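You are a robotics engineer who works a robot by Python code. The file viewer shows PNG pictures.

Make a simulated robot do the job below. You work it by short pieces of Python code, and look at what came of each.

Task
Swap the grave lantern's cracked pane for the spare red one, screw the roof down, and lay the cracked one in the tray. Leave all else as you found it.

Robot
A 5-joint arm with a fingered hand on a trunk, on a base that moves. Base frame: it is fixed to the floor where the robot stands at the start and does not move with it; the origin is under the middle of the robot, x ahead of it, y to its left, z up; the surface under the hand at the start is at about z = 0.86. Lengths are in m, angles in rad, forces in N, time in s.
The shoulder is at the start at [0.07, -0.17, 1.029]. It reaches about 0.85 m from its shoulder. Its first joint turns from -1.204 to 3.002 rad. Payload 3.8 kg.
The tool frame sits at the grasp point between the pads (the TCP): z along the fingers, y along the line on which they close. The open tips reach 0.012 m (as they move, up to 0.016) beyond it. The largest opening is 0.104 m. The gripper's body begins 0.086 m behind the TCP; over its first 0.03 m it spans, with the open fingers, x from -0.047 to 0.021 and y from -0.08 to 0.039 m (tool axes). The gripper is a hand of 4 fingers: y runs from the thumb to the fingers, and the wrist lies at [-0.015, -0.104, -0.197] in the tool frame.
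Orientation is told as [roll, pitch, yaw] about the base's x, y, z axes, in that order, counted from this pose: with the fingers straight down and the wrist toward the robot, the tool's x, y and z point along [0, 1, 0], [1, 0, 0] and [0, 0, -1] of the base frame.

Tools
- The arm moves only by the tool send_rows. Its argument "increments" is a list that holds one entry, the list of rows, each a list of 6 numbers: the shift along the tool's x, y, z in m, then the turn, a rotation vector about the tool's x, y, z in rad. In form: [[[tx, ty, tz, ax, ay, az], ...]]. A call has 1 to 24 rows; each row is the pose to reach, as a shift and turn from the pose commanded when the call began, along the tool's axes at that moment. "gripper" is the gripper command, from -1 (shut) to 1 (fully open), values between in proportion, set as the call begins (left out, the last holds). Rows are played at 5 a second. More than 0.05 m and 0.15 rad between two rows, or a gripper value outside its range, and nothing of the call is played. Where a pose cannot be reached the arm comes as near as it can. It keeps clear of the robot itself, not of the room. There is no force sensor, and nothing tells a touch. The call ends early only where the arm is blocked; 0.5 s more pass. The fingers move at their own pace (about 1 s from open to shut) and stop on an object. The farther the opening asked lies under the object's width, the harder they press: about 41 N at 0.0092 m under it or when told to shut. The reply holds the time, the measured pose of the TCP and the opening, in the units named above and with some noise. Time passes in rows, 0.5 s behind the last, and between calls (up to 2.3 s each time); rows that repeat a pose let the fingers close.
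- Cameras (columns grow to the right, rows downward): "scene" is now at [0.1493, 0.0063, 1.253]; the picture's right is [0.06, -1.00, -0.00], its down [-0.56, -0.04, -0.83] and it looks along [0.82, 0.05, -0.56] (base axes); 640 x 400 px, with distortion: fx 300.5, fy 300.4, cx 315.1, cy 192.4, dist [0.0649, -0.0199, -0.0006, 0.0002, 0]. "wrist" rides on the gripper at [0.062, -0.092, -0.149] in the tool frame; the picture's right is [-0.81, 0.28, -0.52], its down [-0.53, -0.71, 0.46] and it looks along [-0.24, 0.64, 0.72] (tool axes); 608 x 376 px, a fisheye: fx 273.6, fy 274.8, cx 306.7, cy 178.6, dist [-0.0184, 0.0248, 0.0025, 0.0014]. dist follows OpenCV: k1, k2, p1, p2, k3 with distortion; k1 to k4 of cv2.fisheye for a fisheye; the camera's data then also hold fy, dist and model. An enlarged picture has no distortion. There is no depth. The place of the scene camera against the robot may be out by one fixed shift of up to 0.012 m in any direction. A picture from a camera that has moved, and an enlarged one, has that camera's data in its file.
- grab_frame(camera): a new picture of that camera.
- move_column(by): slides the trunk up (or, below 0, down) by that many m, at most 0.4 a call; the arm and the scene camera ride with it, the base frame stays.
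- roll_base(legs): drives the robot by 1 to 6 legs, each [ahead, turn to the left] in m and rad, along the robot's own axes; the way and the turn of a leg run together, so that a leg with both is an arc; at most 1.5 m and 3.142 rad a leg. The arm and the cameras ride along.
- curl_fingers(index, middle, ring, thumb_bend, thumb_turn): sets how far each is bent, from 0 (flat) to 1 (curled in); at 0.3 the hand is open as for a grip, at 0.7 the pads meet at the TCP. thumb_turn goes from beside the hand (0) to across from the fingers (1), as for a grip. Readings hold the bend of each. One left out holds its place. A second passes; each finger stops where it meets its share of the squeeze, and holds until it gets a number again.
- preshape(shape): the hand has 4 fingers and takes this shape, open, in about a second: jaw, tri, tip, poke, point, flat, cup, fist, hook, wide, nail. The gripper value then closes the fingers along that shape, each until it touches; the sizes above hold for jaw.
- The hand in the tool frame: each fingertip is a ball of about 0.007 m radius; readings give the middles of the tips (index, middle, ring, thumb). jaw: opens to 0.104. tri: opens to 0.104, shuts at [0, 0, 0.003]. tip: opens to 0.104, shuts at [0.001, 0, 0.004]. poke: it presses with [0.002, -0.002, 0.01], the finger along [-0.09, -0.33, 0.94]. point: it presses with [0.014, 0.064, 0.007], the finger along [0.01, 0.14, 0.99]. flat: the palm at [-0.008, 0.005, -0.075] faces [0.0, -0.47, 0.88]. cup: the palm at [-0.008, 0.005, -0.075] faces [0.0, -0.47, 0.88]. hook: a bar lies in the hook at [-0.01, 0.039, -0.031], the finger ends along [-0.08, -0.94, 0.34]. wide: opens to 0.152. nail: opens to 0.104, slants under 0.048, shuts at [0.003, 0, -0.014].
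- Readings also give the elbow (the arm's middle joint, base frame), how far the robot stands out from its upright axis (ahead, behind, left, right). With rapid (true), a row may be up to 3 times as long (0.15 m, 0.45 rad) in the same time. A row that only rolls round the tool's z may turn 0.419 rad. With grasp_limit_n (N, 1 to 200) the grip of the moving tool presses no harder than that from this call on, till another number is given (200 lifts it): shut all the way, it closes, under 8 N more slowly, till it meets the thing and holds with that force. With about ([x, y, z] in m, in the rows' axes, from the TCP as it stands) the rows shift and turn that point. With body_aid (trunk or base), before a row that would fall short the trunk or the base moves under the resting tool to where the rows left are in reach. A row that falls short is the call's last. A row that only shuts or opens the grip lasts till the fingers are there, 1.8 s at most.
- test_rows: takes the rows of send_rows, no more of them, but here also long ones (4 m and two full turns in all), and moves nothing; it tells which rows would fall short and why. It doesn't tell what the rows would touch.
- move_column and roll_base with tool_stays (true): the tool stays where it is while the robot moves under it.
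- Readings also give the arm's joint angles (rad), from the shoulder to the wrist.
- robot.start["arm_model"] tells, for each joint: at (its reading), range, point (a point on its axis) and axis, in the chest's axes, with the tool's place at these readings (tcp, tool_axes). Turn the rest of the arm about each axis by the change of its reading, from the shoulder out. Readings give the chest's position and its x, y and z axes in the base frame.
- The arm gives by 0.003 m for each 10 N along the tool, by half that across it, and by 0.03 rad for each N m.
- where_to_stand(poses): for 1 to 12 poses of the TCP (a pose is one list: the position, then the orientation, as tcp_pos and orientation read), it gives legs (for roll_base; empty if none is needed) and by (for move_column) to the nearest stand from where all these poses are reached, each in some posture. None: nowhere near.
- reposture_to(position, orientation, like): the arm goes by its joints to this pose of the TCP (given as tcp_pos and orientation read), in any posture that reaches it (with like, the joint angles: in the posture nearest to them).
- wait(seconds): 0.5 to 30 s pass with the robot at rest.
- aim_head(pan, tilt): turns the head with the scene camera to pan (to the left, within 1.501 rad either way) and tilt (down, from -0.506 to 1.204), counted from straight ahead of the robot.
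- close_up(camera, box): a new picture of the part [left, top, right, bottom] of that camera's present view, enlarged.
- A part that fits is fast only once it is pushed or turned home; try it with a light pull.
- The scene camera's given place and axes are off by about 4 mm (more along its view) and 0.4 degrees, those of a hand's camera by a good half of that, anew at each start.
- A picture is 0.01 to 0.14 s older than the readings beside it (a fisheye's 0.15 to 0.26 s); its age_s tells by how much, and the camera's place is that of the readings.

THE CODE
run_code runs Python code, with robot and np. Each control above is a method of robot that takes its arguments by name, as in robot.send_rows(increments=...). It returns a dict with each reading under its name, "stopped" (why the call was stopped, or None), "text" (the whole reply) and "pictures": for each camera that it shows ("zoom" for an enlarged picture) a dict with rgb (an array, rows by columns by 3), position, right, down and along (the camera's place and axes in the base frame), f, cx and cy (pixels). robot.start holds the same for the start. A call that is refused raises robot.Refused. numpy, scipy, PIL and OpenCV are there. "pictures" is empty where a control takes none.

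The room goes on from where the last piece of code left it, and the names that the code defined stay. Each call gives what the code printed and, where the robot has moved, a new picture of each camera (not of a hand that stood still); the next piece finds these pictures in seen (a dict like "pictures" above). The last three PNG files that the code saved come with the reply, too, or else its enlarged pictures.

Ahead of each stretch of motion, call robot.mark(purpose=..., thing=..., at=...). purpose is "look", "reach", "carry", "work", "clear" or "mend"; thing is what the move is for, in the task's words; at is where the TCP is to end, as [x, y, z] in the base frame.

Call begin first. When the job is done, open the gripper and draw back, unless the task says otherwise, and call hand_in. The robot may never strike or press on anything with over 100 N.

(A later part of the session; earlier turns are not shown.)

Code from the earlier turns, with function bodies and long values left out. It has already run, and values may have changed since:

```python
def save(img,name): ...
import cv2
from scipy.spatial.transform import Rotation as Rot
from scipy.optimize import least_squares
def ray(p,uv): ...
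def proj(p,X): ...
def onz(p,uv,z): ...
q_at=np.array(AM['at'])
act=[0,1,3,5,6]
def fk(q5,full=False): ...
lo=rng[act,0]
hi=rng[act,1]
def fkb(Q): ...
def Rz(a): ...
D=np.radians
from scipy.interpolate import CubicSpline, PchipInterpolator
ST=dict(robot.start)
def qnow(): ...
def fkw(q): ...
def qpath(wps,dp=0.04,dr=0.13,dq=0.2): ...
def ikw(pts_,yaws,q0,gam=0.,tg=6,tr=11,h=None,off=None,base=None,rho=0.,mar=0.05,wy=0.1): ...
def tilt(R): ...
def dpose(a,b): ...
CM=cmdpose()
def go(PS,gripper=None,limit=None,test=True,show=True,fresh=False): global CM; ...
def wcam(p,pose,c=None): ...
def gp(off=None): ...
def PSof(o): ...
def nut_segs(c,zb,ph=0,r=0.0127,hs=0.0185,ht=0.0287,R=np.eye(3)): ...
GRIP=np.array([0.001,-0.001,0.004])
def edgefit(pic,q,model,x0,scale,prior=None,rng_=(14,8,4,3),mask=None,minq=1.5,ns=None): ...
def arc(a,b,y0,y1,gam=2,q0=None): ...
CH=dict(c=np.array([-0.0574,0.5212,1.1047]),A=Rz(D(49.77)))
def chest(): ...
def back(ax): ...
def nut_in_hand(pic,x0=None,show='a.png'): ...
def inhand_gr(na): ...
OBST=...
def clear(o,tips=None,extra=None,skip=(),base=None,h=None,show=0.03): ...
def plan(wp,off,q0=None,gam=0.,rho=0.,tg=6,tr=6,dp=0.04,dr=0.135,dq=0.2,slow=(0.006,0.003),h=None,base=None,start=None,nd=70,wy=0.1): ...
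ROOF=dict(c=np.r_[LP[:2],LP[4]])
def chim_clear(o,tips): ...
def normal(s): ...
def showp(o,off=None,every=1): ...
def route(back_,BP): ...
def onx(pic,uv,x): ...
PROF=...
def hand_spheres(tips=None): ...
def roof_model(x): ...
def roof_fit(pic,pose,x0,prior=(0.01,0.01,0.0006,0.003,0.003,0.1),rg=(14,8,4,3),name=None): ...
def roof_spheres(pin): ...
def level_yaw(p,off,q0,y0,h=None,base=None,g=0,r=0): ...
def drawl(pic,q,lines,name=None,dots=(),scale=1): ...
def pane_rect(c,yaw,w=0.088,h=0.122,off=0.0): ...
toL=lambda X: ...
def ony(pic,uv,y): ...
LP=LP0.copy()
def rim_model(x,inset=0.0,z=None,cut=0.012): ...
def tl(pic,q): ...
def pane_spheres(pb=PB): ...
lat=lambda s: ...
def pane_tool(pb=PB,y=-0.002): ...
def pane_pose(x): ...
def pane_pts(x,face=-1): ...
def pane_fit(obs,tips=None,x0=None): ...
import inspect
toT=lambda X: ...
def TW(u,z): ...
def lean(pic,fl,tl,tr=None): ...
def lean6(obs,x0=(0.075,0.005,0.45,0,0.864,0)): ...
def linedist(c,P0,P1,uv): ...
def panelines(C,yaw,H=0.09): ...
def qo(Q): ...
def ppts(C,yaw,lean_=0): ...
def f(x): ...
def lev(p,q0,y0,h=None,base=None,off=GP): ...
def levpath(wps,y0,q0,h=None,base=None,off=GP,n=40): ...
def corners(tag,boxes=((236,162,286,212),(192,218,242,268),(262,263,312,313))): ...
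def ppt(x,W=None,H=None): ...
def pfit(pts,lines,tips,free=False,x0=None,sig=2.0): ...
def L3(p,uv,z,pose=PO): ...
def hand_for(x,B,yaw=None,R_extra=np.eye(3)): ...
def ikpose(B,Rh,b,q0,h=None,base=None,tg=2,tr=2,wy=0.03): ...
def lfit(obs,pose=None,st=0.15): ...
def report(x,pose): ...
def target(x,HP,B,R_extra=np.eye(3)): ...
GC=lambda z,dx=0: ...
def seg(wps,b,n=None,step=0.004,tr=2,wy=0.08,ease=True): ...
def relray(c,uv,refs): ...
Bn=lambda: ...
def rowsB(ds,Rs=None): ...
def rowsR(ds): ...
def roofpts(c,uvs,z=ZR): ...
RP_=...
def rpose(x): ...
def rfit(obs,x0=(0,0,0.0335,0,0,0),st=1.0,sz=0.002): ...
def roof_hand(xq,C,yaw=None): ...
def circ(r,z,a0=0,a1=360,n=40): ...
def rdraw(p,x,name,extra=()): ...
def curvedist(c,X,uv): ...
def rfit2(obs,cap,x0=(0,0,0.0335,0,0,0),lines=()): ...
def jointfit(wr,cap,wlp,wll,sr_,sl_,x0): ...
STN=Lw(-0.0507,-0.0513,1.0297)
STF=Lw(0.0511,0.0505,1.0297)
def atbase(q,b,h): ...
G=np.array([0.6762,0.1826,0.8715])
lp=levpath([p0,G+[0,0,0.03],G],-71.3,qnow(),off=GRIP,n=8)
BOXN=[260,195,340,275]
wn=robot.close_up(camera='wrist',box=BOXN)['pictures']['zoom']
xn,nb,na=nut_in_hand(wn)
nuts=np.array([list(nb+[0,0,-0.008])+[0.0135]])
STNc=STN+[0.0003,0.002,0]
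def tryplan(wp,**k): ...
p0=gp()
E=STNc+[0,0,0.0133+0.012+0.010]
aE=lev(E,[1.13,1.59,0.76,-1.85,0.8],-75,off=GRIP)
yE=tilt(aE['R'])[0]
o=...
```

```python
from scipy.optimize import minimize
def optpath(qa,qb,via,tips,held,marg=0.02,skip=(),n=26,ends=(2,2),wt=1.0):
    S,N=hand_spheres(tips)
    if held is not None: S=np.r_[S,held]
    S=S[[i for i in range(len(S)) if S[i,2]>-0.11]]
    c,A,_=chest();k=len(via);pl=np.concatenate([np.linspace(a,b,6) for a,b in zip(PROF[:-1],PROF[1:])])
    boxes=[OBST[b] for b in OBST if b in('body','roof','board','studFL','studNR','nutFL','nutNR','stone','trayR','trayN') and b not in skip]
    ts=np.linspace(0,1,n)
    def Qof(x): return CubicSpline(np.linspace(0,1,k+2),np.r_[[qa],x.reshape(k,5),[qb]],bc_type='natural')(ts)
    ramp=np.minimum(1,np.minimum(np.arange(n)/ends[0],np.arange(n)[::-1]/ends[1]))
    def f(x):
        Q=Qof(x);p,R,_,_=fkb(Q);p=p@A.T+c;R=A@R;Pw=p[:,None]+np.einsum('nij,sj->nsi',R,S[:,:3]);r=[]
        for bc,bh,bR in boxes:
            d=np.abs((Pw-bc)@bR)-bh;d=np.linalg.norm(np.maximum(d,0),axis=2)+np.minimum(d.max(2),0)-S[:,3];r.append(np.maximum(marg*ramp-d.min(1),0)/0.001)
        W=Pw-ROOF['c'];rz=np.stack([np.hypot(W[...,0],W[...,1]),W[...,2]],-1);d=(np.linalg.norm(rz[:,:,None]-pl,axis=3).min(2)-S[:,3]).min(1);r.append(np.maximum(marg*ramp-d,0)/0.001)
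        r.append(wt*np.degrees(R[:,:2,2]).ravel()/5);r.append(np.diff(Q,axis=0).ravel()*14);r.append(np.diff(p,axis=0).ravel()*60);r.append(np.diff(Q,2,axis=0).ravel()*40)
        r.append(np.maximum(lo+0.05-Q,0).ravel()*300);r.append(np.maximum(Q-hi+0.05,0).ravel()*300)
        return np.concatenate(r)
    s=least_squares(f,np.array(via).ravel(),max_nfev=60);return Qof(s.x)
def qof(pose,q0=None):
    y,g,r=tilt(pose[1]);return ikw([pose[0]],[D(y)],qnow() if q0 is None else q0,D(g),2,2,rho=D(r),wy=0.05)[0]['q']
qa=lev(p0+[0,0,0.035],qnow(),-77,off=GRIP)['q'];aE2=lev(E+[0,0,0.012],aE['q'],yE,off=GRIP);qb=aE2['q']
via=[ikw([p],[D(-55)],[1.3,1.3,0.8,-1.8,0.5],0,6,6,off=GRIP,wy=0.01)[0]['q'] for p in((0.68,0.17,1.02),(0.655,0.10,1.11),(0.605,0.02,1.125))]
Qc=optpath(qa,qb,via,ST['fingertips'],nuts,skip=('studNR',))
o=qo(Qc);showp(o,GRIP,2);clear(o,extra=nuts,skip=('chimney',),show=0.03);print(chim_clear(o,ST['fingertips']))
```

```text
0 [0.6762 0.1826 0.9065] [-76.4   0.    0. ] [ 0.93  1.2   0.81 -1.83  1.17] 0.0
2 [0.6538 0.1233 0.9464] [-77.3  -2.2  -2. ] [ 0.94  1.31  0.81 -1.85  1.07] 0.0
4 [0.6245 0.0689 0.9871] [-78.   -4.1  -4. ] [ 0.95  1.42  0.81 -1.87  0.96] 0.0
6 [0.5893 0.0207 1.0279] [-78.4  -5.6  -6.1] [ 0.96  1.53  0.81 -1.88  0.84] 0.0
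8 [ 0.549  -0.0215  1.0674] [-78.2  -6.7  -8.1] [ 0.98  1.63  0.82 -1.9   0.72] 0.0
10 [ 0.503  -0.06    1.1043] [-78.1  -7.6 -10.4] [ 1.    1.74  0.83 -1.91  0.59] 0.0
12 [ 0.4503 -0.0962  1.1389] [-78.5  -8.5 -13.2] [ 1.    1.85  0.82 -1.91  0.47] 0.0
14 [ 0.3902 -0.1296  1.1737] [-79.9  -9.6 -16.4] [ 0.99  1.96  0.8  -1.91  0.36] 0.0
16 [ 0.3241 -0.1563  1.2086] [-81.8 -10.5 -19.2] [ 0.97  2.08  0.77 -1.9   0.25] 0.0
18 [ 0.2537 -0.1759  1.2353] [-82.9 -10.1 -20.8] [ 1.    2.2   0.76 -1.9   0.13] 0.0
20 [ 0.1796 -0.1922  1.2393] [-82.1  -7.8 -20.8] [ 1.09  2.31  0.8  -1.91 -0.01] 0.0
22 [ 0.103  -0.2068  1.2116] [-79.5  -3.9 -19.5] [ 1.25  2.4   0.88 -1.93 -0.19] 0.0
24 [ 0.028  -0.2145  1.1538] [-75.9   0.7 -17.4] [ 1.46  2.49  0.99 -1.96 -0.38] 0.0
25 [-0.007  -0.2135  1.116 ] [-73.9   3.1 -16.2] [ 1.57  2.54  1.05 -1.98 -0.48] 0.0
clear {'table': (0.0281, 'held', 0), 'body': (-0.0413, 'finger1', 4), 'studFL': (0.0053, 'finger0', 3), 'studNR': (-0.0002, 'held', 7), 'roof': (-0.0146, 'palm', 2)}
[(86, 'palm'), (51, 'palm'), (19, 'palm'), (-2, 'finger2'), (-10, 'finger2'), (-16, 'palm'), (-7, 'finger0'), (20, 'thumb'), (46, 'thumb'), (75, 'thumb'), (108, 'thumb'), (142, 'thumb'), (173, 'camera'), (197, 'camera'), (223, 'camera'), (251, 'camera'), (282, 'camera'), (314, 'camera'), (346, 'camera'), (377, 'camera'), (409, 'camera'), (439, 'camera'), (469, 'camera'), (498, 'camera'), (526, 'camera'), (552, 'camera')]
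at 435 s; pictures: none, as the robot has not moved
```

```python
for z in(1.045,1.05,1.055,1.06,1.065,1.07,1.08):
    row=[]
    for y in(-85,-75,-65,-55):
        a=ikw([[E[0],E[1],z]],[D(y)],[1.2,1.6,0.8,-1.8,0.6],0,3,3,off=GRIP,wy=0.05)[0];row.append((tilt(a['R']).round(1).tolist(),round(a['ep'],4)))
    print(z,row,a['q'].round(2))
qb=ikw([E+[0,0,0.012]],[D(-66)],aE['q'],0,3,3,off=GRIP,wy=0.05)[0]['q']
Qc=optpath(qa,qb,via,ST['fingertips'],nuts,skip=('studNR',))
o=qo(Qc);showp(o,GRIP,2);clear(o,extra=nuts,skip=('chimney',),show=0.03);print(chim_clear(o,ST['fingertips']))
```

```text
1.045 [([-48.8, -47.2, -67.1], np.float64(0.2883)), ([-50.9, -45.6, -65.2], np.float64(0.2872)), ([-72.2, -32.8, -40.9], np.float64(0.2854)), ([-72.9, -29.2, -39.7], np.float64(0.2855))] [ 0.96  2.52  1.18 -1.96 -0.26]
1.05 [([-51.9, -46.3, -63.2], np.float64(0.2856)), ([-51.2, -44.8, -64.7], np.float64(0.2849)), ([-72.3, -31.9, -40.1], np.float64(0.283)), ([-73.2, -28.1, -38.4], np.float64(0.2831))] [ 1.    2.52  1.19 -1.96 -0.27]
1.055 [([-53.8, -45.3, -60.7], np.float64(0.2829)), ([-53.0, -43.8, -62.3], np.float64(0.2822)), ([-55.4, -42.6, -60.0], np.float64(0.2809)), ([-44.8, -41.8, -74.7], np.float64(0.2813))] [ 0.73  2.52  1.49 -1.96 -0.37]
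1.06 [([-55.6, -44.3, -58.4], np.float64(0.2799)), ([-54.7, -42.9, -60.0], np.float64(0.2793)), ([-55.5, -41.7, -59.5], np.float64(0.2783)), ([-45.3, -40.7, -74.2], np.float64(0.2788))] [ 0.76  2.52  1.5  -1.96 -0.39]
1.065 [([-57.3, -43.1, -56.1], np.float64(0.2768)), ([-56.3, -41.9, -57.8], np.float64(0.2762)), ([-55.1, -40.9, -59.9], np.float64(0.2756)), ([-45.8, -39.5, -73.6], np.float64(0.276))] [ 0.79  2.52  1.51 -1.96 -0.42]
1.07 [([-61.5, -38.1, -49.8], np.float64(0.2731)), ([-58.0, -40.6, -55.3], np.float64(0.2729)), ([-54.3, -40.0, -60.7], np.float64(0.2726)), ([-46.2, -38.3, -73.3], np.float64(0.2731))] [ 0.82  2.52  1.52 -1.96 -0.45]
1.08 [([-55.1, -42.5, -57.1], np.float64(0.2699)), ([-56.8, -34.1, -56.4], np.float64(0.2651)), ([-51.6, -37.8, -64.4], np.float64(0.2663)), ([-44.3, -34.2, -77.2], np.float64(0.2671))] [ 0.85  2.52  1.55 -1.96 -0.56]
0 [0.6762 0.1826 0.9065] [-76.4   0.    0. ] [ 0.93  1.2   0.81 -1.83  1.17] 0.0
2 [0.6532 0.125  0.9499] [-77.2  -2.7  -2. ] [ 0.93  1.31  0.83 -1.86  1.07] 0.0
4 [0.6238 0.073  0.9943] [-77.7  -5.2  -4. ] [ 0.93  1.42  0.84 -1.89  0.96] 0.0
6 [0.5896 0.0278 1.0394] [-77.8  -7.7  -6.2] [ 0.93  1.53  0.87 -1.91  0.85] 0.0
8 [ 0.5518 -0.0105  1.0845] [-77.2 -10.2  -8.6] [ 0.94  1.64  0.89 -1.93  0.72] 0.0
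10 [ 0.5091 -0.0445  1.129 ] [-76.7 -12.6 -11.2] [ 0.94  1.74  0.92 -1.94  0.61] 0.0
12 [ 0.4593 -0.0763  1.1722] [-77.4 -14.9 -13.8] [ 0.93  1.86  0.93 -1.95  0.5 ] 0.0
14 [ 0.3999 -0.1061  1.2142] [-80.1 -16.9 -15.7] [ 0.93  1.98  0.92 -1.95  0.41] 0.0
16 [ 0.3345 -0.1283  1.2561] [-83.4 -18.8 -16.9] [ 0.92  2.1   0.91 -1.96  0.34] 0.0
18 [ 0.2706 -0.1384  1.2979] [-84.9 -21.3 -18.4] [ 0.92  2.22  0.94 -1.96  0.24] 0.0
20 [ 0.2146 -0.1353  1.3389] [-82.2 -25.  -22.3] [ 0.95  2.32  1.02 -1.96  0.1 ] 0.0
22 [ 0.1659 -0.1209  1.377 ] [-75.5 -29.6 -30.1] [ 0.99  2.41  1.17 -1.96 -0.08] 0.0
24 [ 0.1198 -0.0972  1.4096] [-66.4 -33.5 -42. ] [ 1.05  2.48  1.36 -1.96 -0.28] 0.0
25 [ 0.097  -0.0824  1.4231] [-61.6 -34.8 -49.2] [ 1.08  2.52  1.46 -1.96 -0.39] 0.0
clear {'table': (0.0281, 'held', 0), 'body': (-0.0364, 'finger1', 4), 'studFL': (0.0067, 'finger0', 3), 'studNR': (0.0126, 'held', 7), 'roof': (-0.0118, 'finger2', 3)}
[(86, 'palm'), (51, 'palm'), (21, 'palm'), (0, 'finger1'), (-10, 'finger1'), (-10, 'finger1'), (-6, 'finger0'), (26, 'thumb'), (46, 'thumb'), (74, 'thumb'), (106, 'thumb'), (141, 'thumb'), (176, 'thumb'), (214, 'thumb'), (241, 'camera'), (270, 'camera'), (301, 'camera'), (332, 'camera'), (362, 'camera'), (390, 'camera'), (416, 'camera'), (438, 'camera'), (459, 'camera'), (478, 'camera'), (496, 'camera'), (513, 'camera')]
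at 435 s; pictures: none, as the robot has not moved
```

```python
print(E,STNc,STN,GRIP,aE['q'],yE,chest()[0],qa,qb,via)
```

```text
[ 0.5672 -0.0166  1.065 ] [ 0.5672 -0.0166  1.0297] [ 0.5669 -0.0186  1.0297] [ 0.001 -0.001  0.004] [ 1.2712  1.596   0.8139 -1.8114  0.5124] -65.75574024409532 [-0.1221  0.4458  1.0562] [ 0.9321  1.1976  0.8104 -1.8339  1.1745] [ 1.0752  2.5156  1.4562 -1.9571 -0.3903] [array([ 0.0921,  2.5156,  1.3277, -1.8592, -0.0127]), array([ 0.8773,  2.5156,  1.0725, -1.9426, -0.6865]), array([ 0.9329,  2.5156,  1.4852, -1.9571, -0.7246])]
at 435 s; pictures: none, as the robot has not moved
```

```python
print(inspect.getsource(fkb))
import types,dis
used=set()
def names(co):
    s=set(i.argval for i in dis.get_instructions(co) if i.opname=='LOAD_GLOBAL')
    for k in co.co_consts:
        if isinstance(k,types.CodeType): s|=names(k)
    return s
for k,v in list(globals().items()):
    if isinstance(v,types.FunctionType) and v.__globals__ is globals(): used|=names(v.__code__)
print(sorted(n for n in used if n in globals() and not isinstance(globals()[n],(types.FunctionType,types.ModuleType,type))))
```

```text
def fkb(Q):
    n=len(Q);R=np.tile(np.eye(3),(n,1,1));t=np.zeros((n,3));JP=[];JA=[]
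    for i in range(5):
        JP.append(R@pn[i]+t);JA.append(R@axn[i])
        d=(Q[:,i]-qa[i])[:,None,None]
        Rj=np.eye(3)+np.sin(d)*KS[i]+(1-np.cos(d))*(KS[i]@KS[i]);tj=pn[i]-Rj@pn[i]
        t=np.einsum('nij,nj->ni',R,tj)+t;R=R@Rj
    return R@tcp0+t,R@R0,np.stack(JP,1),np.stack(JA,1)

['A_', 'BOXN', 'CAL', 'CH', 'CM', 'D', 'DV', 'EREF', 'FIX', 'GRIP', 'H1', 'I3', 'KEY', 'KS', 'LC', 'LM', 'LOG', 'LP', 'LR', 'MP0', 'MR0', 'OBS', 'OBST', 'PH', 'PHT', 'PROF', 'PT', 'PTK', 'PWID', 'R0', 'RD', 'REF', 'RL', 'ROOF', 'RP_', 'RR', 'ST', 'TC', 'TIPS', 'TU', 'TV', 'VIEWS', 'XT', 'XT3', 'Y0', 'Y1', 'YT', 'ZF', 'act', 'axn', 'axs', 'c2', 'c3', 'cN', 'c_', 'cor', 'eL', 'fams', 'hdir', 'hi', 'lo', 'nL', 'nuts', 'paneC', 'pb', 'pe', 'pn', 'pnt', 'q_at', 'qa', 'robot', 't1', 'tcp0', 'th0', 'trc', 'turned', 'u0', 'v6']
at 435 s; pictures: none, as the robot has not moved
```

```python
qa=np.array([q_at[j] for j in act]);q=qnow();print(fkb(q[None])[0][0]-fk(q)[0],dpose(fkw(q),CM))
qS=lev(p0+[0,0,0.035],qnow(),-77,off=GRIP)['q'];qE=ikw([E+[0,0,0.012]],[D(-66)],aE['q'],0,3,3,off=GRIP,wy=0.05)[0]['q']
via=[ikw([p],[D(-55)],[1.3,1.3,0.8,-1.8,0.5],0,6,6,off=GRIP,wy=0.01)[0]['q'] for p in((0.68,0.17,1.02),(0.655,0.10,1.11),(0.605,0.02,1.125))]
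Qc=optpath(qS,qE,via,ST['fingertips'],nuts,skip=('studNR',))
o=qo(Qc);showp(o,GRIP,2);clear(o,extra=nuts,skip=('chimney',),show=0.03);print(chim_clear(o,ST['fingertips']))
```

```text
[-0.  0.  0.] (array([-0.0002, -0.0011,  0.0034]), array([ 0.19, -0.09,  0.04]))
0 [0.6762 0.1826 0.9065] [-76.4   0.    0. ] [ 0.93  1.2   0.81 -1.83  1.17] 0.0
2 [0.6742 0.1779 0.9363] [-71.9   0.3  -0.1] [ 0.98  1.23  0.85 -1.85  1.06] 0.0
4 [0.6699 0.1714 0.9648] [-67.6   0.3  -0.1] [ 1.03  1.25  0.88 -1.86  0.95] 0.0
6 [0.6635 0.1629 0.9912] [-63.6   0.3  -0.2] [ 1.08  1.28  0.91 -1.88  0.85] 0.0
8 [0.6553 0.1525 1.0151] [-60.    0.2  -0.2] [ 1.13  1.31  0.94 -1.89  0.74] 0.0
10 [0.6451 0.1397 1.037 ] [-57.1   0.   -0.1] [ 1.18  1.34  0.96 -1.9   0.65] 0.0
12 [0.6321 0.1239 1.0577] [-54.9  -0.3   0.1] [ 1.23  1.37  0.99 -1.92  0.57] 0.0
14 [0.6159 0.1047 1.0776] [-53.8  -1.    0.4] [ 1.27  1.41  1.02 -1.94  0.5 ] 0.0
16 [0.5982 0.0834 1.0939] [-53.8  -1.7   0.8] [ 1.31  1.46  1.04 -1.95  0.45] 0.0
18 [0.5828 0.0613 1.1034] [-54.9  -2.2   1. ] [ 1.33  1.5   1.05 -1.96  0.42] 0.0
20 [0.5735 0.0393 1.1037] [-57.2  -2.3   1.2] [ 1.33  1.53  1.02 -1.94  0.43] 0.0
22 [0.5698 0.0172 1.0962] [-60.3  -2.1   1.1] [ 1.31  1.56  0.97 -1.9   0.45] 0.0
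24 [ 0.5682 -0.0052  1.0839] [-64.   -1.9   1. ] [ 1.28  1.59  0.89 -1.84  0.5 ] 0.0
25 [ 0.5672 -0.0166  1.077 ] [-66.   -1.8   1. ] [ 1.27  1.6   0.85 -1.82  0.52] 0.0
clear {'table': (0.0281, 'held', 0), 'body': (0.0291, 'finger1', 10), 'studNR': (0.0155, 'held', 25), 'roof': (0.02, 'finger1', 9)}
[(86, 'palm'), (78, 'palm'), (71, 'palm'), (66, 'palm'), (63, 'palm'), (62, 'palm'), (62, 'finger2'), (60, 'finger2'), (56, 'palm'), (53, 'palm'), (49, 'finger2'), (45, 'finger2'), (39, 'finger1'), (32, 'finger1'), (24, 'finger1'), (20, 'finger1'), (20, 'finger1'), (20, 'finger0'), (20, 'finger0'), (20, 'finger0'), (20, 'finger0'), (20, 'finger0'), (22, 'finger0'), (27, 'finger0'), (34, 'finger0'), (40, 'thumb')]
at 435 s; pictures: none, as the robot has not moved
```

```python
robot.mark(purpose='carry',thing='brass finial (near right)',at=[0.567,-0.017,1.049])
CH['c'][2]=1.054
q0_=qof(CM);qS=lev(p0+[0,0,0.035],qnow(),-77,off=GRIP)['q']
aE=ikw([E],[D(-70)],aE['q'],0,2,2,off=GRIP,wy=0.02)[0];print(tilt(aE['R']))
Q=qpath([q0_]+list(Qc[1::2][:-1])+[aE['q']],dp=0.034,dr=0.12)
Q=[q0_+(Q[0]-q0_)*0.25]+list(Q[:-1])+[Q[-2]+(Q[-1]-Q[-2])*t for t in(0.6,0.9,1.0)]
o=qo(Q);showp(o,GRIP,3);clear(o,extra=nuts,skip=('chimney',),show=0.02);print(min(chim_clear(o,ST['fingertips'])))
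go(PSof(o))
wn=robot.close_up(camera='wrist',box=BOXN)['pictures']['zoom'];save(wn['rgb'],'wn.png');xn,nb,na=nut_in_hand(wn,xn)
sn=robot.close_up(camera='scene',box=[330,130,410,180])['pictures']['zoom'];save(sn['rgb'],'sn.png');print(ST['fingertips'])
```

```text
[-69.4966  -0.8974   0.5617]
0 [0.6765 0.1826 0.8798] [-80.1   0.1   0.1] [ 0.9   1.18  0.76 -1.81  1.26] 0.0
3 [0.6687 0.1697 0.9687] [-66.7   0.3  -0.1] [ 1.04  1.26  0.89 -1.87  0.93] 0.0
6 [0.6353 0.1278 1.0509] [-55.3  -0.2   0. ] [ 1.22  1.36  0.98 -1.92  0.59] 0.0
9 [0.5834 0.0616 1.1004] [-55.   -2.1   1. ] [ 1.32  1.5   1.05 -1.96  0.42] 0.0
12 [ 0.5682 -0.0089  1.073 ] [-66.9  -1.2   0.8] [ 1.26  1.59  0.86 -1.84  0.55] 0.0
14 [ 0.5672 -0.0166  1.065 ] [-69.5  -0.9   0.6] [ 1.23  1.6   0.82 -1.82  0.59] 0.0
clear {'table': (0.0013, 'held', 0), 'studNR': (0.0035, 'held', 14), 'roof': (0.018, 'held', 14)}
(17, 'finger0')
t 439.3 tcp [0.5663, -0.0173, 1.069] ori [  0.7  -0.8 -69.6] w 0.0175 q [ 1.236  1.602  0.822 -1.824  0.586] chest [-0.1201, 0.447, 1.0554] hd 49.94 stopped None
meas-cmd (array([-0.0002,  0.0005,  0.    ]), array([ 0.15, -0.14, -0.06])) tilt [-69.6  -0.8   0.7]
nut in hand: shoulder [ 0.0012 -0.0007 -0.0013] tilt deg [1.8 0.8] bottom [ 0.0015 -0.0013  0.0167] (136, 199)
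[[0.0078, 0.015, 0.0043], [-0.0082, 0.013, 0.0037], [-0.026, -0.0047, -0.0659], [0.0004, -0.0179, 0.0016]]
at 439 s; pictures: scene, wrist, wn.png, a.png, sn.png
```

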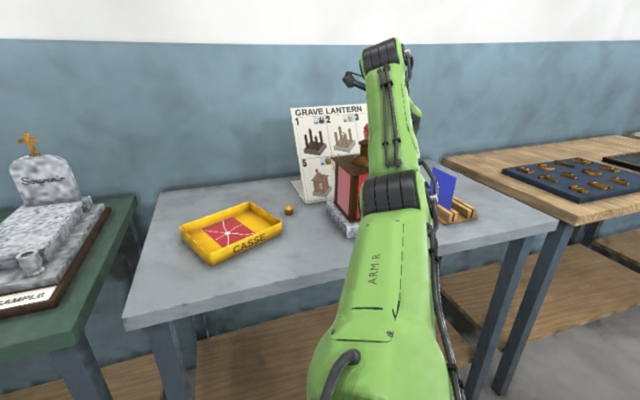

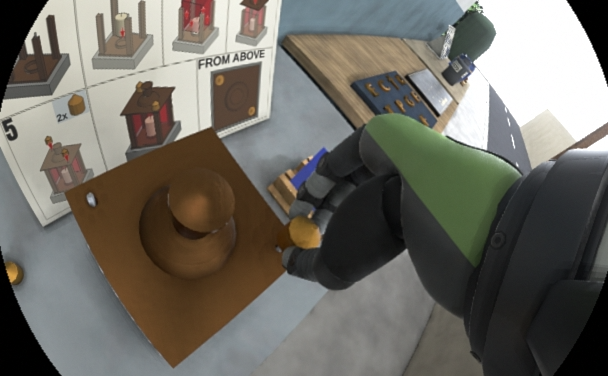

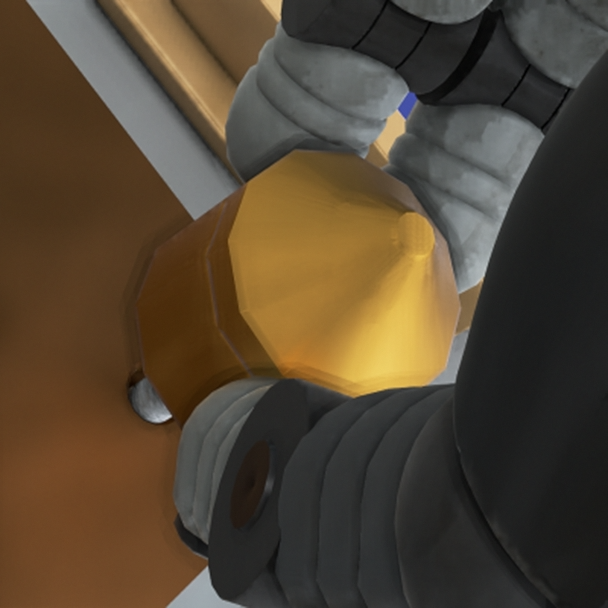

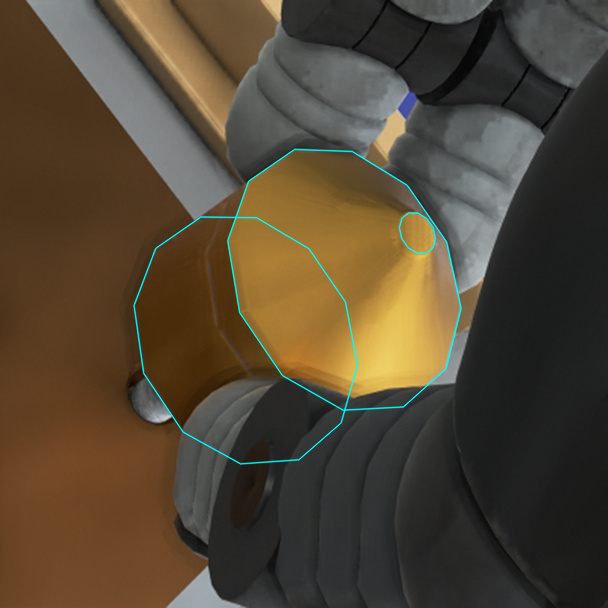

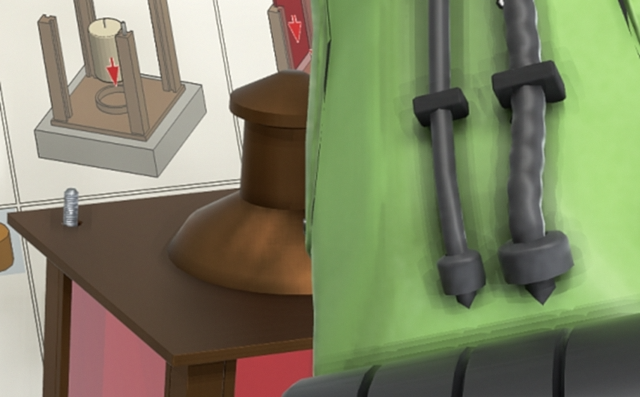

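```python
g=seen['wrist']
def zoomat(uv,half=25,name=None):
    u,v=uv;u=int(np.clip(u,half,608-half));v=int(np.clip(v,half,376-half))
    p=robot.close_up(camera='wrist',box=[u-half,v-half,u+half,v+half])['pictures']['zoom']
    if name: save(p['rgb'],name)
    return p
k1=zoomat((80,192),25);k2=zoomat((212,130),25);k3=zoomat((172,362),25)
save(np.hstack([k['rgb'] for k in(k1,k2,k3)]),'k.png')
```

```text
at 439 s; pictures: k.png
```

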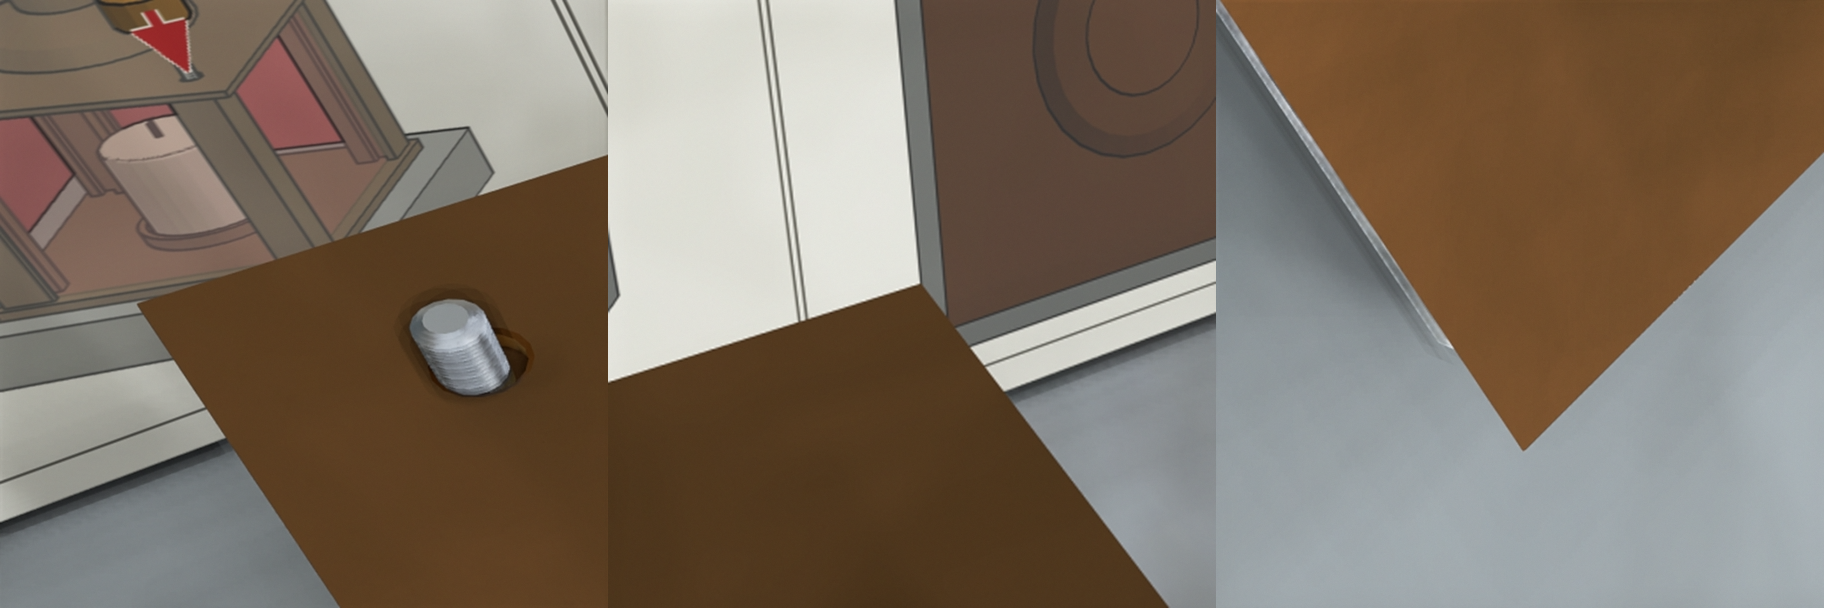

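```python
def roofw(obs,pose=None,st=0.2):
    pose=CM if pose is None else pose
    def P(x): return np.array(x[:3]),Rot.from_rotvec([x[3],x[4],0]).as_matrix()@Rz(x[5])
    def f(x):
        t,R=P(x);return np.r_[np.concatenate([(proj(wcam(p,pose),t+R@np.array(RP_[k]))[0]-uv)/2.5 for p,k,uv in obs]),x[3:5]/D(st)]
    s=least_squares(f,[0.6223,0.0276,1.0297,0,0,LP[2]],x_scale=[1e-3]*3+[1e-2]*3);t,R=P(s.x)
    print('roof',t.round(4),np.degrees(s.x[3:]).round(2),'res',s.fun.round(1));return t,R
tR,RR_w=roofw([(k1,'FL',(138,303)),(k2,'FR',(921-608,284)),(k3,'NL',(1524-1216,451))])
hN_=tR+RR_w@np.array(RP_['hNR']);print('hole NR',hN_.round(4))
cn=wcam(wn,CM)
nbw=CM[0]+CM[1]@nb;print('nut bottom',nbw.round(4),'axis',(CM[1]@na).round(3))
def studlines(X): return [X+circ(0.0025,0),X+circ(0.0025,0.012),X+circ(0.0035,0)]
big=lambda im,b,s=4:cv2.resize(im[b[1]:b[3],b[0]:b[2]],None,fx=s,fy=s,interpolation=cv2.INTER_CUBIC)
im=drawl(wn,cn,studlines(hN_)[::2],scale=4);save(np.hstack([big(wn['rgb'],(100,330,230,460)),im[1320:1840,400:920]]),'k.png')
print('stud foot by pixel',onz(cn,(154,398),hN_[2]).round(4))
```

```text
roof [0.6229 0.0278 1.0296] [-0.13  0.   -5.39] res [-0.2 -0.5 -0.1  0.5  0.3  0.1 -0.6  0. ]
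hole NR [ 0.5677 -0.0179  1.0297]
nut bottom [ 0.5677 -0.0163  1.0522] axis [-0.017 -0.023  1.   ]
stud foot by pixel [ 0.5674 -0.0171  1.0297]
at 439 s; pictures: k.png
```

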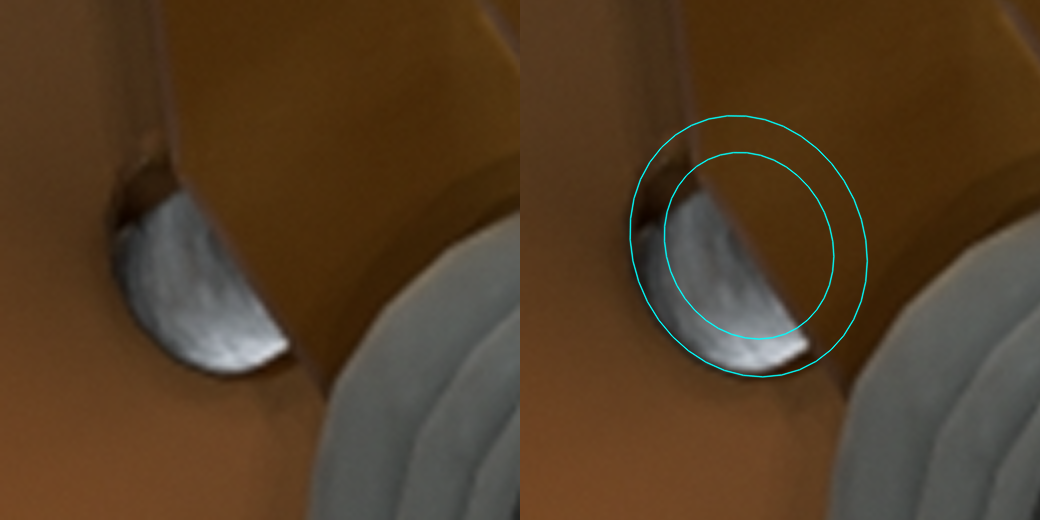

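```python
XF=onz(wcam(k1,CM),(445,318),1.0430);print('FL stud',XF.round(4),'-> NR',(XF+STN-STF).round(4))
def sil(c,X,uv):
    # distance of the pixel's ray from the vertical axis through X
    o,d=ray(c,uv);n=np.cross(d,[0,0,1.]);n/=np.linalg.norm(n);return (np.r_[X[:2],0]-o)@n,n
for uv in((132.5,386.3),(146.3,377),(162.5,422.5),(172,416.3)): print(uv,[np.round(v,4) for v in sil(cn,hN_,uv)])
```

```text
FL stud [0.6771 0.0748 1.043 ] -> NR [ 0.566  -0.0168  1.043 ]
(132.5, 386.3) [np.float64(0.0018), array([-0.9783,  0.2071,  0.    ])]
(146.3, 377) [np.float64(0.0018), array([-0.9783,  0.207 ,  0.    ])]
(162.5, 422.5) [np.float64(-0.0031), array([-0.9681,  0.2504,  0.    ])]
(172, 416.3) [np.float64(-0.0031), array([-0.9682,  0.2501,  0.    ])]
at 439 s; pictures: none, as the robot has not moved
```

```python
robot.mark(purpose='work',thing='brass finial (near right)',at=[0.567,-0.017,1.046])
AXN=np.array([0.5671,-0.0174,1.0297])
hb=[0.0205,0.0175,0.015,0.0125,0.010,0.008,0.0068,0.0065];ys=np.linspace(-70,-74,len(hb))
gr=[inhand_gr(na)*0.7]*len(hb)
o=ikw([AXN+[0,0,h] for h in hb],D(ys),qnow(),gr[0][0],2,2,off=nb,rho=gr[0][1],wy=0.03);showp(o,nb,2)
go(PSof(o))
wn=robot.close_up(camera='wrist',box=BOXN)['pictures']['zoom'];save(wn['rgb'],'wn.png');xn2,nb2,na2=nut_in_hand(wn,xn);print(ST['fingertips'],CM[0]+CM[1]@nb2,CM[1]@na2)
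```

```text
0 [ 0.5671 -0.0174  1.0502] [-70.   -1.3  -0.5] [ 1.21  1.6   0.82 -1.82  0.59] 0.0
2 [ 0.5671 -0.0174  1.0447] [-71.3  -0.8  -0.8] [ 1.2   1.6   0.8  -1.82  0.62] 0.0
4 [ 0.5671 -0.0174  1.0397] [-72.5  -0.5  -1.1] [ 1.18  1.6   0.78 -1.83  0.64] 0.0001
6 [ 0.5671 -0.0174  1.0365] [-73.7  -0.3  -1.2] [ 1.17  1.6   0.77 -1.83  0.66] 0.0001
7 [ 0.5671 -0.0174  1.0362] [-74.3  -0.4  -1.2] [ 1.16  1.6   0.77 -1.83  0.67] 0.0001
t 441.4 tcp [0.5666, -0.0195, 1.0533] ori [ -1.   -0.3 -74.4] w 0.0173 q [ 1.168  1.599  0.773 -1.827  0.674] chest [-0.1213, 0.4452, 1.054] hd 49.94 stopped None
meas-cmd (array([ 0.0003, -0.0007,  0.0003]), array([ 0.19, -0.17, -0.09])) tilt [-74.4  -0.3  -1. ]
nut in hand: shoulder [ 0.0008 -0.0005 -0.0013] tilt deg [1.8 0.4] bottom [ 0.0009 -0.001   0.0167] (153, 198)
[[0.0078, 0.015, 0.0043], [-0.0085, 0.0127, 0.0041], [-0.026, -0.0047, -0.0659], [0.0003, -0.0178, 0.0022]] [ 0.5666 -0.0178  1.0363] [ 0.02   -0.0189  0.9996]
at 441 s; pictures: scene, wrist, wn.png, a.png
```

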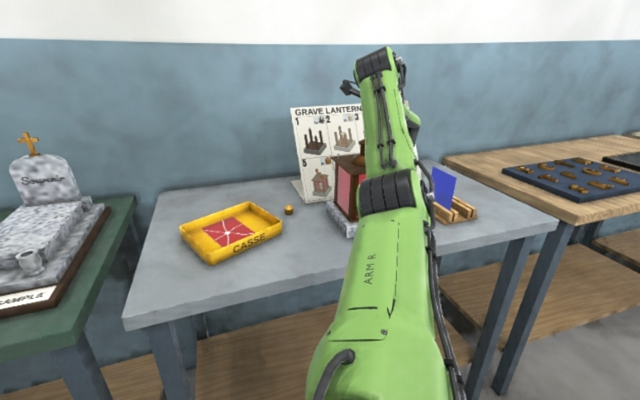

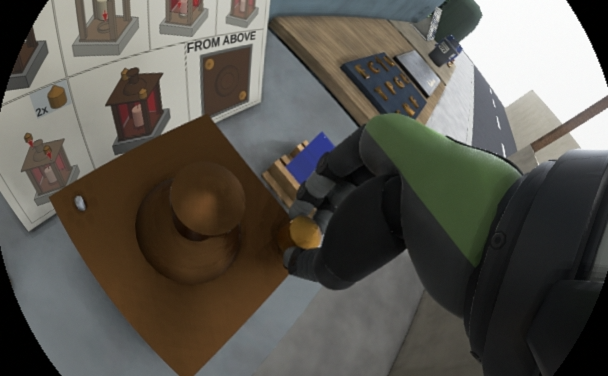

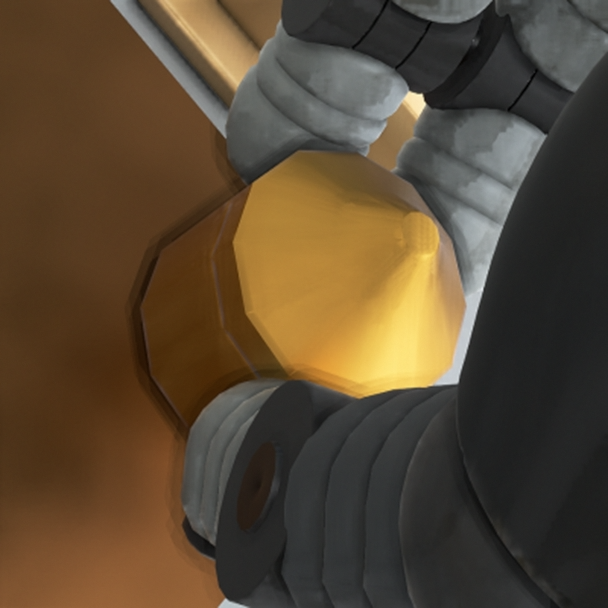

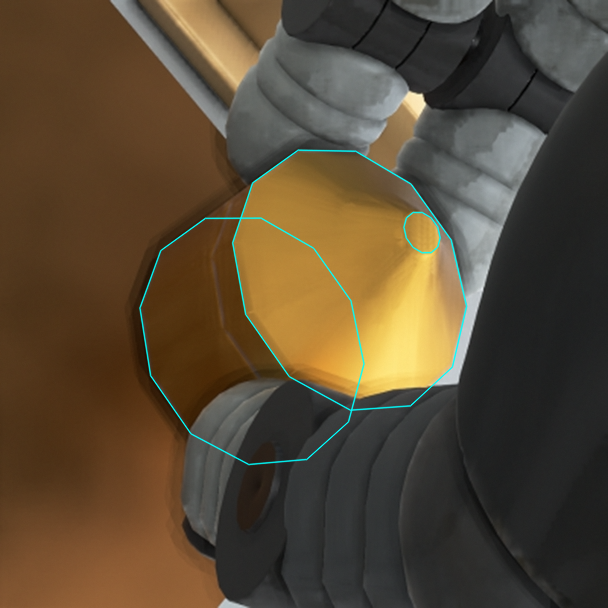

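```python
TOP38=[[0.0089,0.0265,0.0041],[-0.0074,0.0258,0.0038],[-0.0249,-0.0066,-0.0546],[-0.0004,-0.0263,0.0022]]
ax=AXN+[0,0,0.0033+0.012]
o=arc(ax,ax,-106,-3,q0=[0.9,1.6,0.75,-1.8,1.3]);showp(o,GRIP,2);print(chim_clear(o,TOP38));clear(o,tips=TOP38,skip=('chimney','studNR'),show=0.02)
print('gp now',gp())
```

```text
0 [ 0.5671 -0.0174  1.045 ] [-99.1   0.6   8.7] [ 1.07  1.6   0.77 -1.91  1.16] 0.0
2 [ 0.5671 -0.0174  1.045 ] [-84.9   1.    3.7] [ 1.15  1.6   0.76 -1.86  0.88] 0.0
4 [ 0.5671 -0.0174  1.045 ] [-70.8   2.1  -0.2] [ 1.24  1.59  0.76 -1.82  0.6 ] 0.0
6 [ 0.5671 -0.0174  1.045 ] [-56.8   3.6  -1.9] [ 1.36  1.58  0.75 -1.78  0.33] 0.0
8 [ 0.5671 -0.0174  1.045 ] [-42.7   4.4  -0.8] [ 1.53  1.57  0.74 -1.75  0.06] 0.0
10 [ 0.5671 -0.0174  1.045 ] [-28.6   3.2   0.6] [ 1.7   1.55  0.74 -1.73 -0.22] 0.0
12 [ 0.5671 -0.0174  1.045 ] [-14.5   0.9  -1.5] [ 1.83  1.54  0.73 -1.73 -0.5 ] 0.0
14 [ 0.5671 -0.0174  1.045 ] [-3.6 -0.3 -5. ] [ 1.91  1.53  0.72 -1.74 -0.72] 0.0
15 [ 0.5671 -0.0174  1.045 ] [-2.9 -0.3 -5.3] [ 1.91  1.53  0.72 -1.74 -0.73] 0.0
[(19, 'thumb'), (22, 'thumb'), (25, 'thumb'), (28, 'thumb'), (31, 'thumb'), (34, 'thumb'), (32, 'finger0'), (29, 'finger0'), (26, 'finger0'), (23, 'finger0'), (20, 'finger0'), (17, 'finger0'), (14, 'finger0'), (12, 'finger0'), (9, 'finger0'), (8, 'finger0')]
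clear {'body': (0.0101, 'finger0', 8), 'roof': (0.007, 'finger0', 7)}
gp now [ 0.5669 -0.0176  1.0489]
at 441 s; pictures: none, as the robot has not moved
```

```python
g0=gp();ys=[-76,-79,-82.5,-86,-88,-88.3];zs=[-0.0012,-0.0026,-0.0036,-0.004,-0.0041,-0.0041]
o=ikw([g0+[0,0,z] for z in zs],D(np.array(ys)),qnow(),D(1.0),6,11,off=GRIP);showp(o,GRIP,5)
go(PSof(o))
wn=robot.close_up(camera='wrist',box=BOXN)['pictures']['zoom'];xn2,nb2,na2=nut_in_hand(wn,xn,'a1.png');print(CM[0]+CM[1]@nb2,CM[1]@na2)
Y0,Y1=-3,-106
axN=np.array([0.5669,-0.0175,1.0449])
back(axN)
wn=robot.close_up(camera='wrist',box=BOXN)['pictures']['zoom'];save(wn['rgb'],'wn.png')
wf=robot.grab_frame(camera='wrist')['pictures']['wrist']
```

```text
0 [ 0.5669 -0.0176  1.0477] [-76.    0.8   0.7] [ 1.19  1.6   0.77 -1.83  0.71] 0.0
5 [ 0.5669 -0.0176  1.0448] [-88.3   0.    4.1] [ 1.11  1.6   0.76 -1.87  0.95] 0.0
t 442.9 tcp [0.5657, -0.0193, 1.0487] ori [  4.   -0.2 -88.4] w 0.0172 q [ 1.107  1.604  0.761 -1.871  0.944] chest [-0.1215, 0.4453, 1.0543] hd 49.94 stopped None
meas-cmd (array([ 0.    , -0.0006, -0.    ]), array([-0.19,  0.09, -0.02])) tilt [-88.4  -0.2   4. ]
nut in hand: shoulder [ 0.0007 -0.0004 -0.0014] tilt deg [2.1 0.6] bottom [ 0.0009 -0.001   0.0166] (149, 198)
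[ 0.5677 -0.0176  1.0322] [-0.0801 -0.0398  0.996 ]
at 447 s; pictures: scene, wrist, a1.png, wn.png
```

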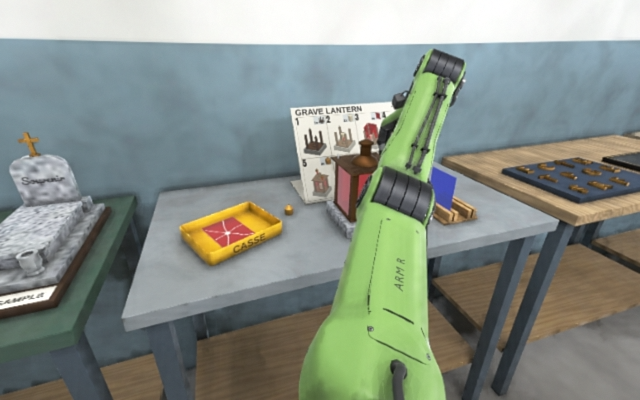

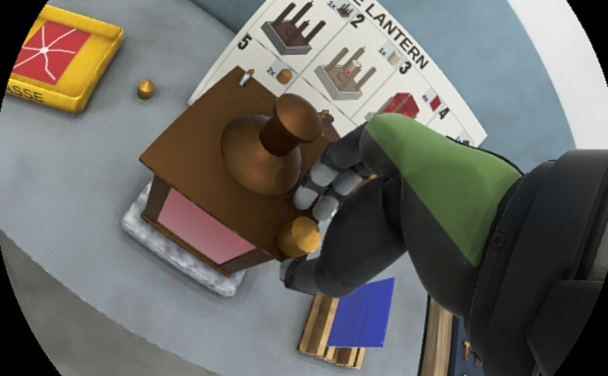

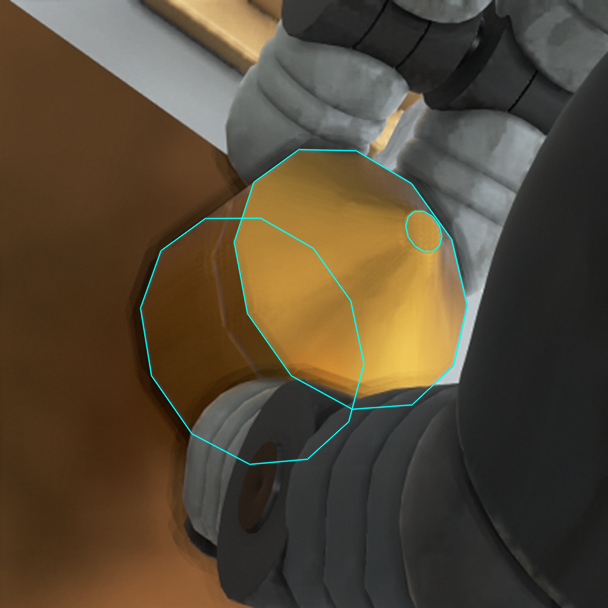

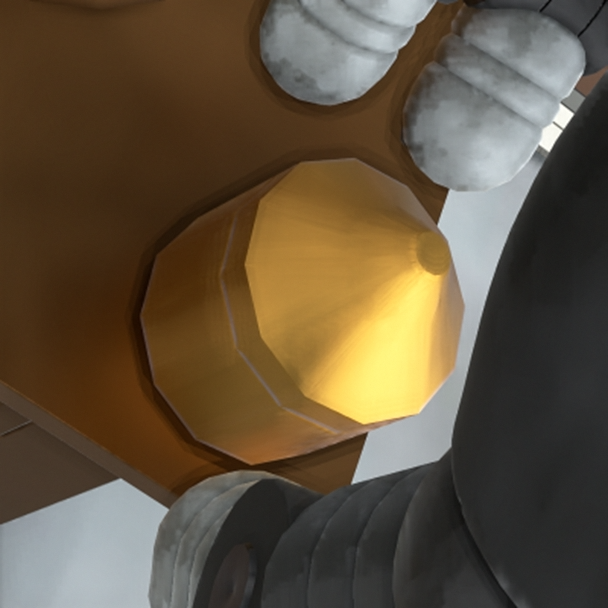

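```python
def nutw(pic,pose,X0,show=None,ph0=(0,10,20)):
    """upright nut in the world: bottom centre (3), phase"""
    q=wcam(pic,pose);best=None
    for ph in ph0:
        xx=np.r_[X0,0,0,D(ph)]
        def parts(x):
            R=Rot.from_rotvec([x[3],x[4],0]).as_matrix();t=x[5]+np.arange(13)*np.pi/6
            ring=lambda r_,h:np.array(x[:3])+np.stack([r_*np.cos(t),r_*np.sin(t),0*t+h],1)@R.T
            return ring(0.0126,0),ring(0.0126,0.018),ring(0.0019,0.0293)
        b,s,t=parts(xx);mid=(b[:-1]+b[1:])/2;vis=((mid-b[:-1].mean(0))*(q['position']-mid)).sum(1)>0.0002
        def model(x):
            b,s,t=parts(x);return np.r_[s[:-1],t[:-1],b[:-1][vis]],np.r_[s[1:],t[1:],b[1:][vis]]
        x,sc=edgefit(pic,q,model,xx,[1e-4]*3+[0.01]*3,prior=[0.002,0.002,0.002,0.03,0.03,1],rng_=(20,12,7,4,3),minq=1.0)
        if best is None or sc[0]>best[1][0]: best=(x,sc)
    x=best[0];print('nut',x[:3].round(4),'tilt',np.degrees(x[3:5]).round(1),'phase',round(np.degrees(x[5])%30,1),best[1])
    if show: save(drawl(pic,q,parts(x)),show)
    return x
xw=nutw(wn,CM,AXN+[0,0,0.003],'a1.png')
k1=zoomat((238,72),25);k3=zoomat((142,160),25)
save(np.hstack([k['rgb'] for k in(k1,k3)]),'k.png');WN0=wn;POSE_N0=CM
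```

```text
nut [ 0.5675 -0.0189  1.031 ] tilt [ 0. -0.] phase 19.3 (177, 198)
at 447 s; pictures: a1.png, k.png
```

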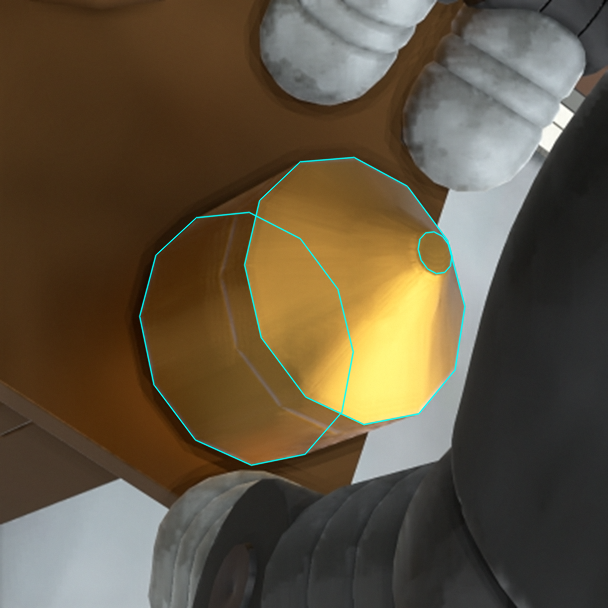

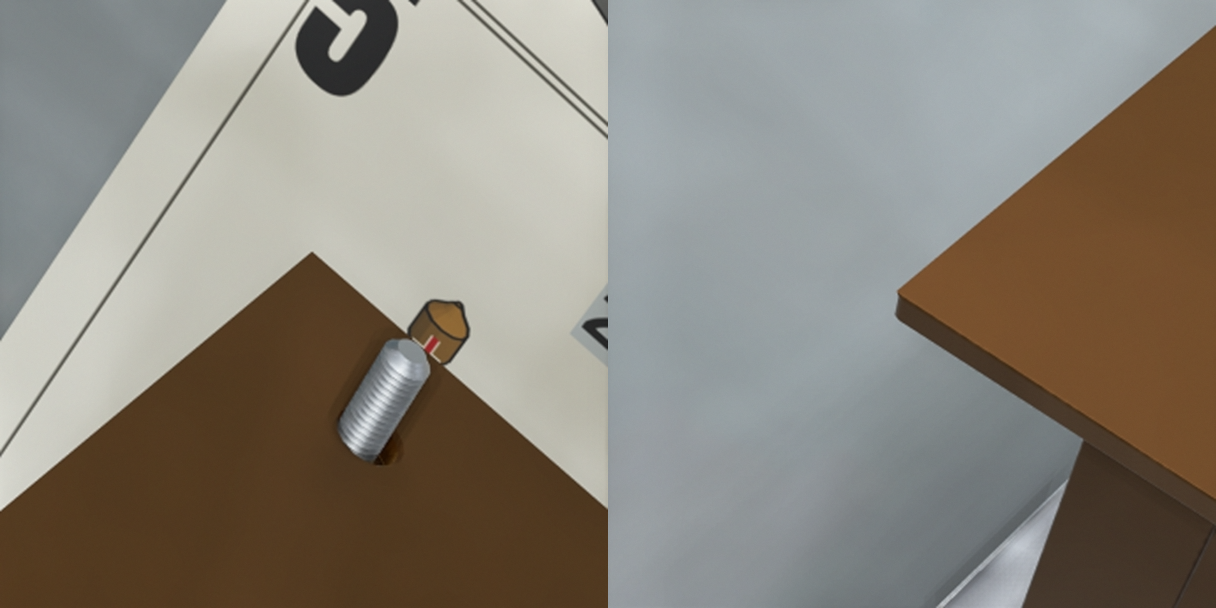

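```python
def roofw2(obs,lines,pose=None,st=0.2,x0=None):
    pose=CM if pose is None else pose
    def P(x): return np.array(x[:3]),Rot.from_rotvec([x[3],x[4],0]).as_matrix()@Rz(x[5])
    def f(x):
        t,R=P(x);W_=lambda k:t+R@np.array(RP_[k])
        return np.r_[np.concatenate([(proj(wcam(p,pose),W_(k))[0]-uv)/2.5 for p,k,uv in obs]),[linedist(wcam(p,pose),W_(a),W_(b),uv)/1.5 for p,a,b,uv in lines],x[3:5]/D(st)]
    s=least_squares(f,[0.6223,0.0276,1.0297,0,0,LP[2]],x_scale=[1e-3]*3+[1e-2]*3);t,R=P(s.x)
    print('roof',t.round(4),np.degrees(s.x[3:]).round(2),'res',s.fun.round(1));return t,R
dN=RR_w.T@(AXN-tR);print('stud in roof frame',dN.round(4))
tR2,RR2=roofw2([(k1,'FL',(312,252)),(k3,'NL',(289,292))],[(wn,'NL','NR',(0,381)),(wn,'NL','NR',(180,497)),(wn,'NR','FR',(449,190)),(wn,'NR','FR',(360,455))])
def gap(pic,pose,xw,tR,RR,dS):
    S=tR+RR@np.r_[dS[:2],0];o=wcam(pic,pose)['position'];X=xw[:3]+[0,0,0.018];d=X-o
    t=((S-o)[:2]@d[:2])/(d[:2]@d[:2]);Y=o+d*t;print('gap by axis',round(Y[2]-0.018-S[2],4),'side err',np.round((Y-S)[:2],4),'gap by size',round(xw[2]-S[2],4))
gap(wn,CM,xw,tR2,RR2,dN)
```

```text
stud in roof frame [-0.0513 -0.0502 -0.    ]
roof [0.6218 0.0272 1.0292] [-0.03 -0.04 -4.72] res [-0.1  0.   0.1 -0.1  0.2 -0.3  0.4 -0.4 -0.1 -0.2]
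gap by axis 0.0029 side err [0.0003 0.0004] gap by size 0.0018
at 447 s; pictures: none, as the robot has not moved
```

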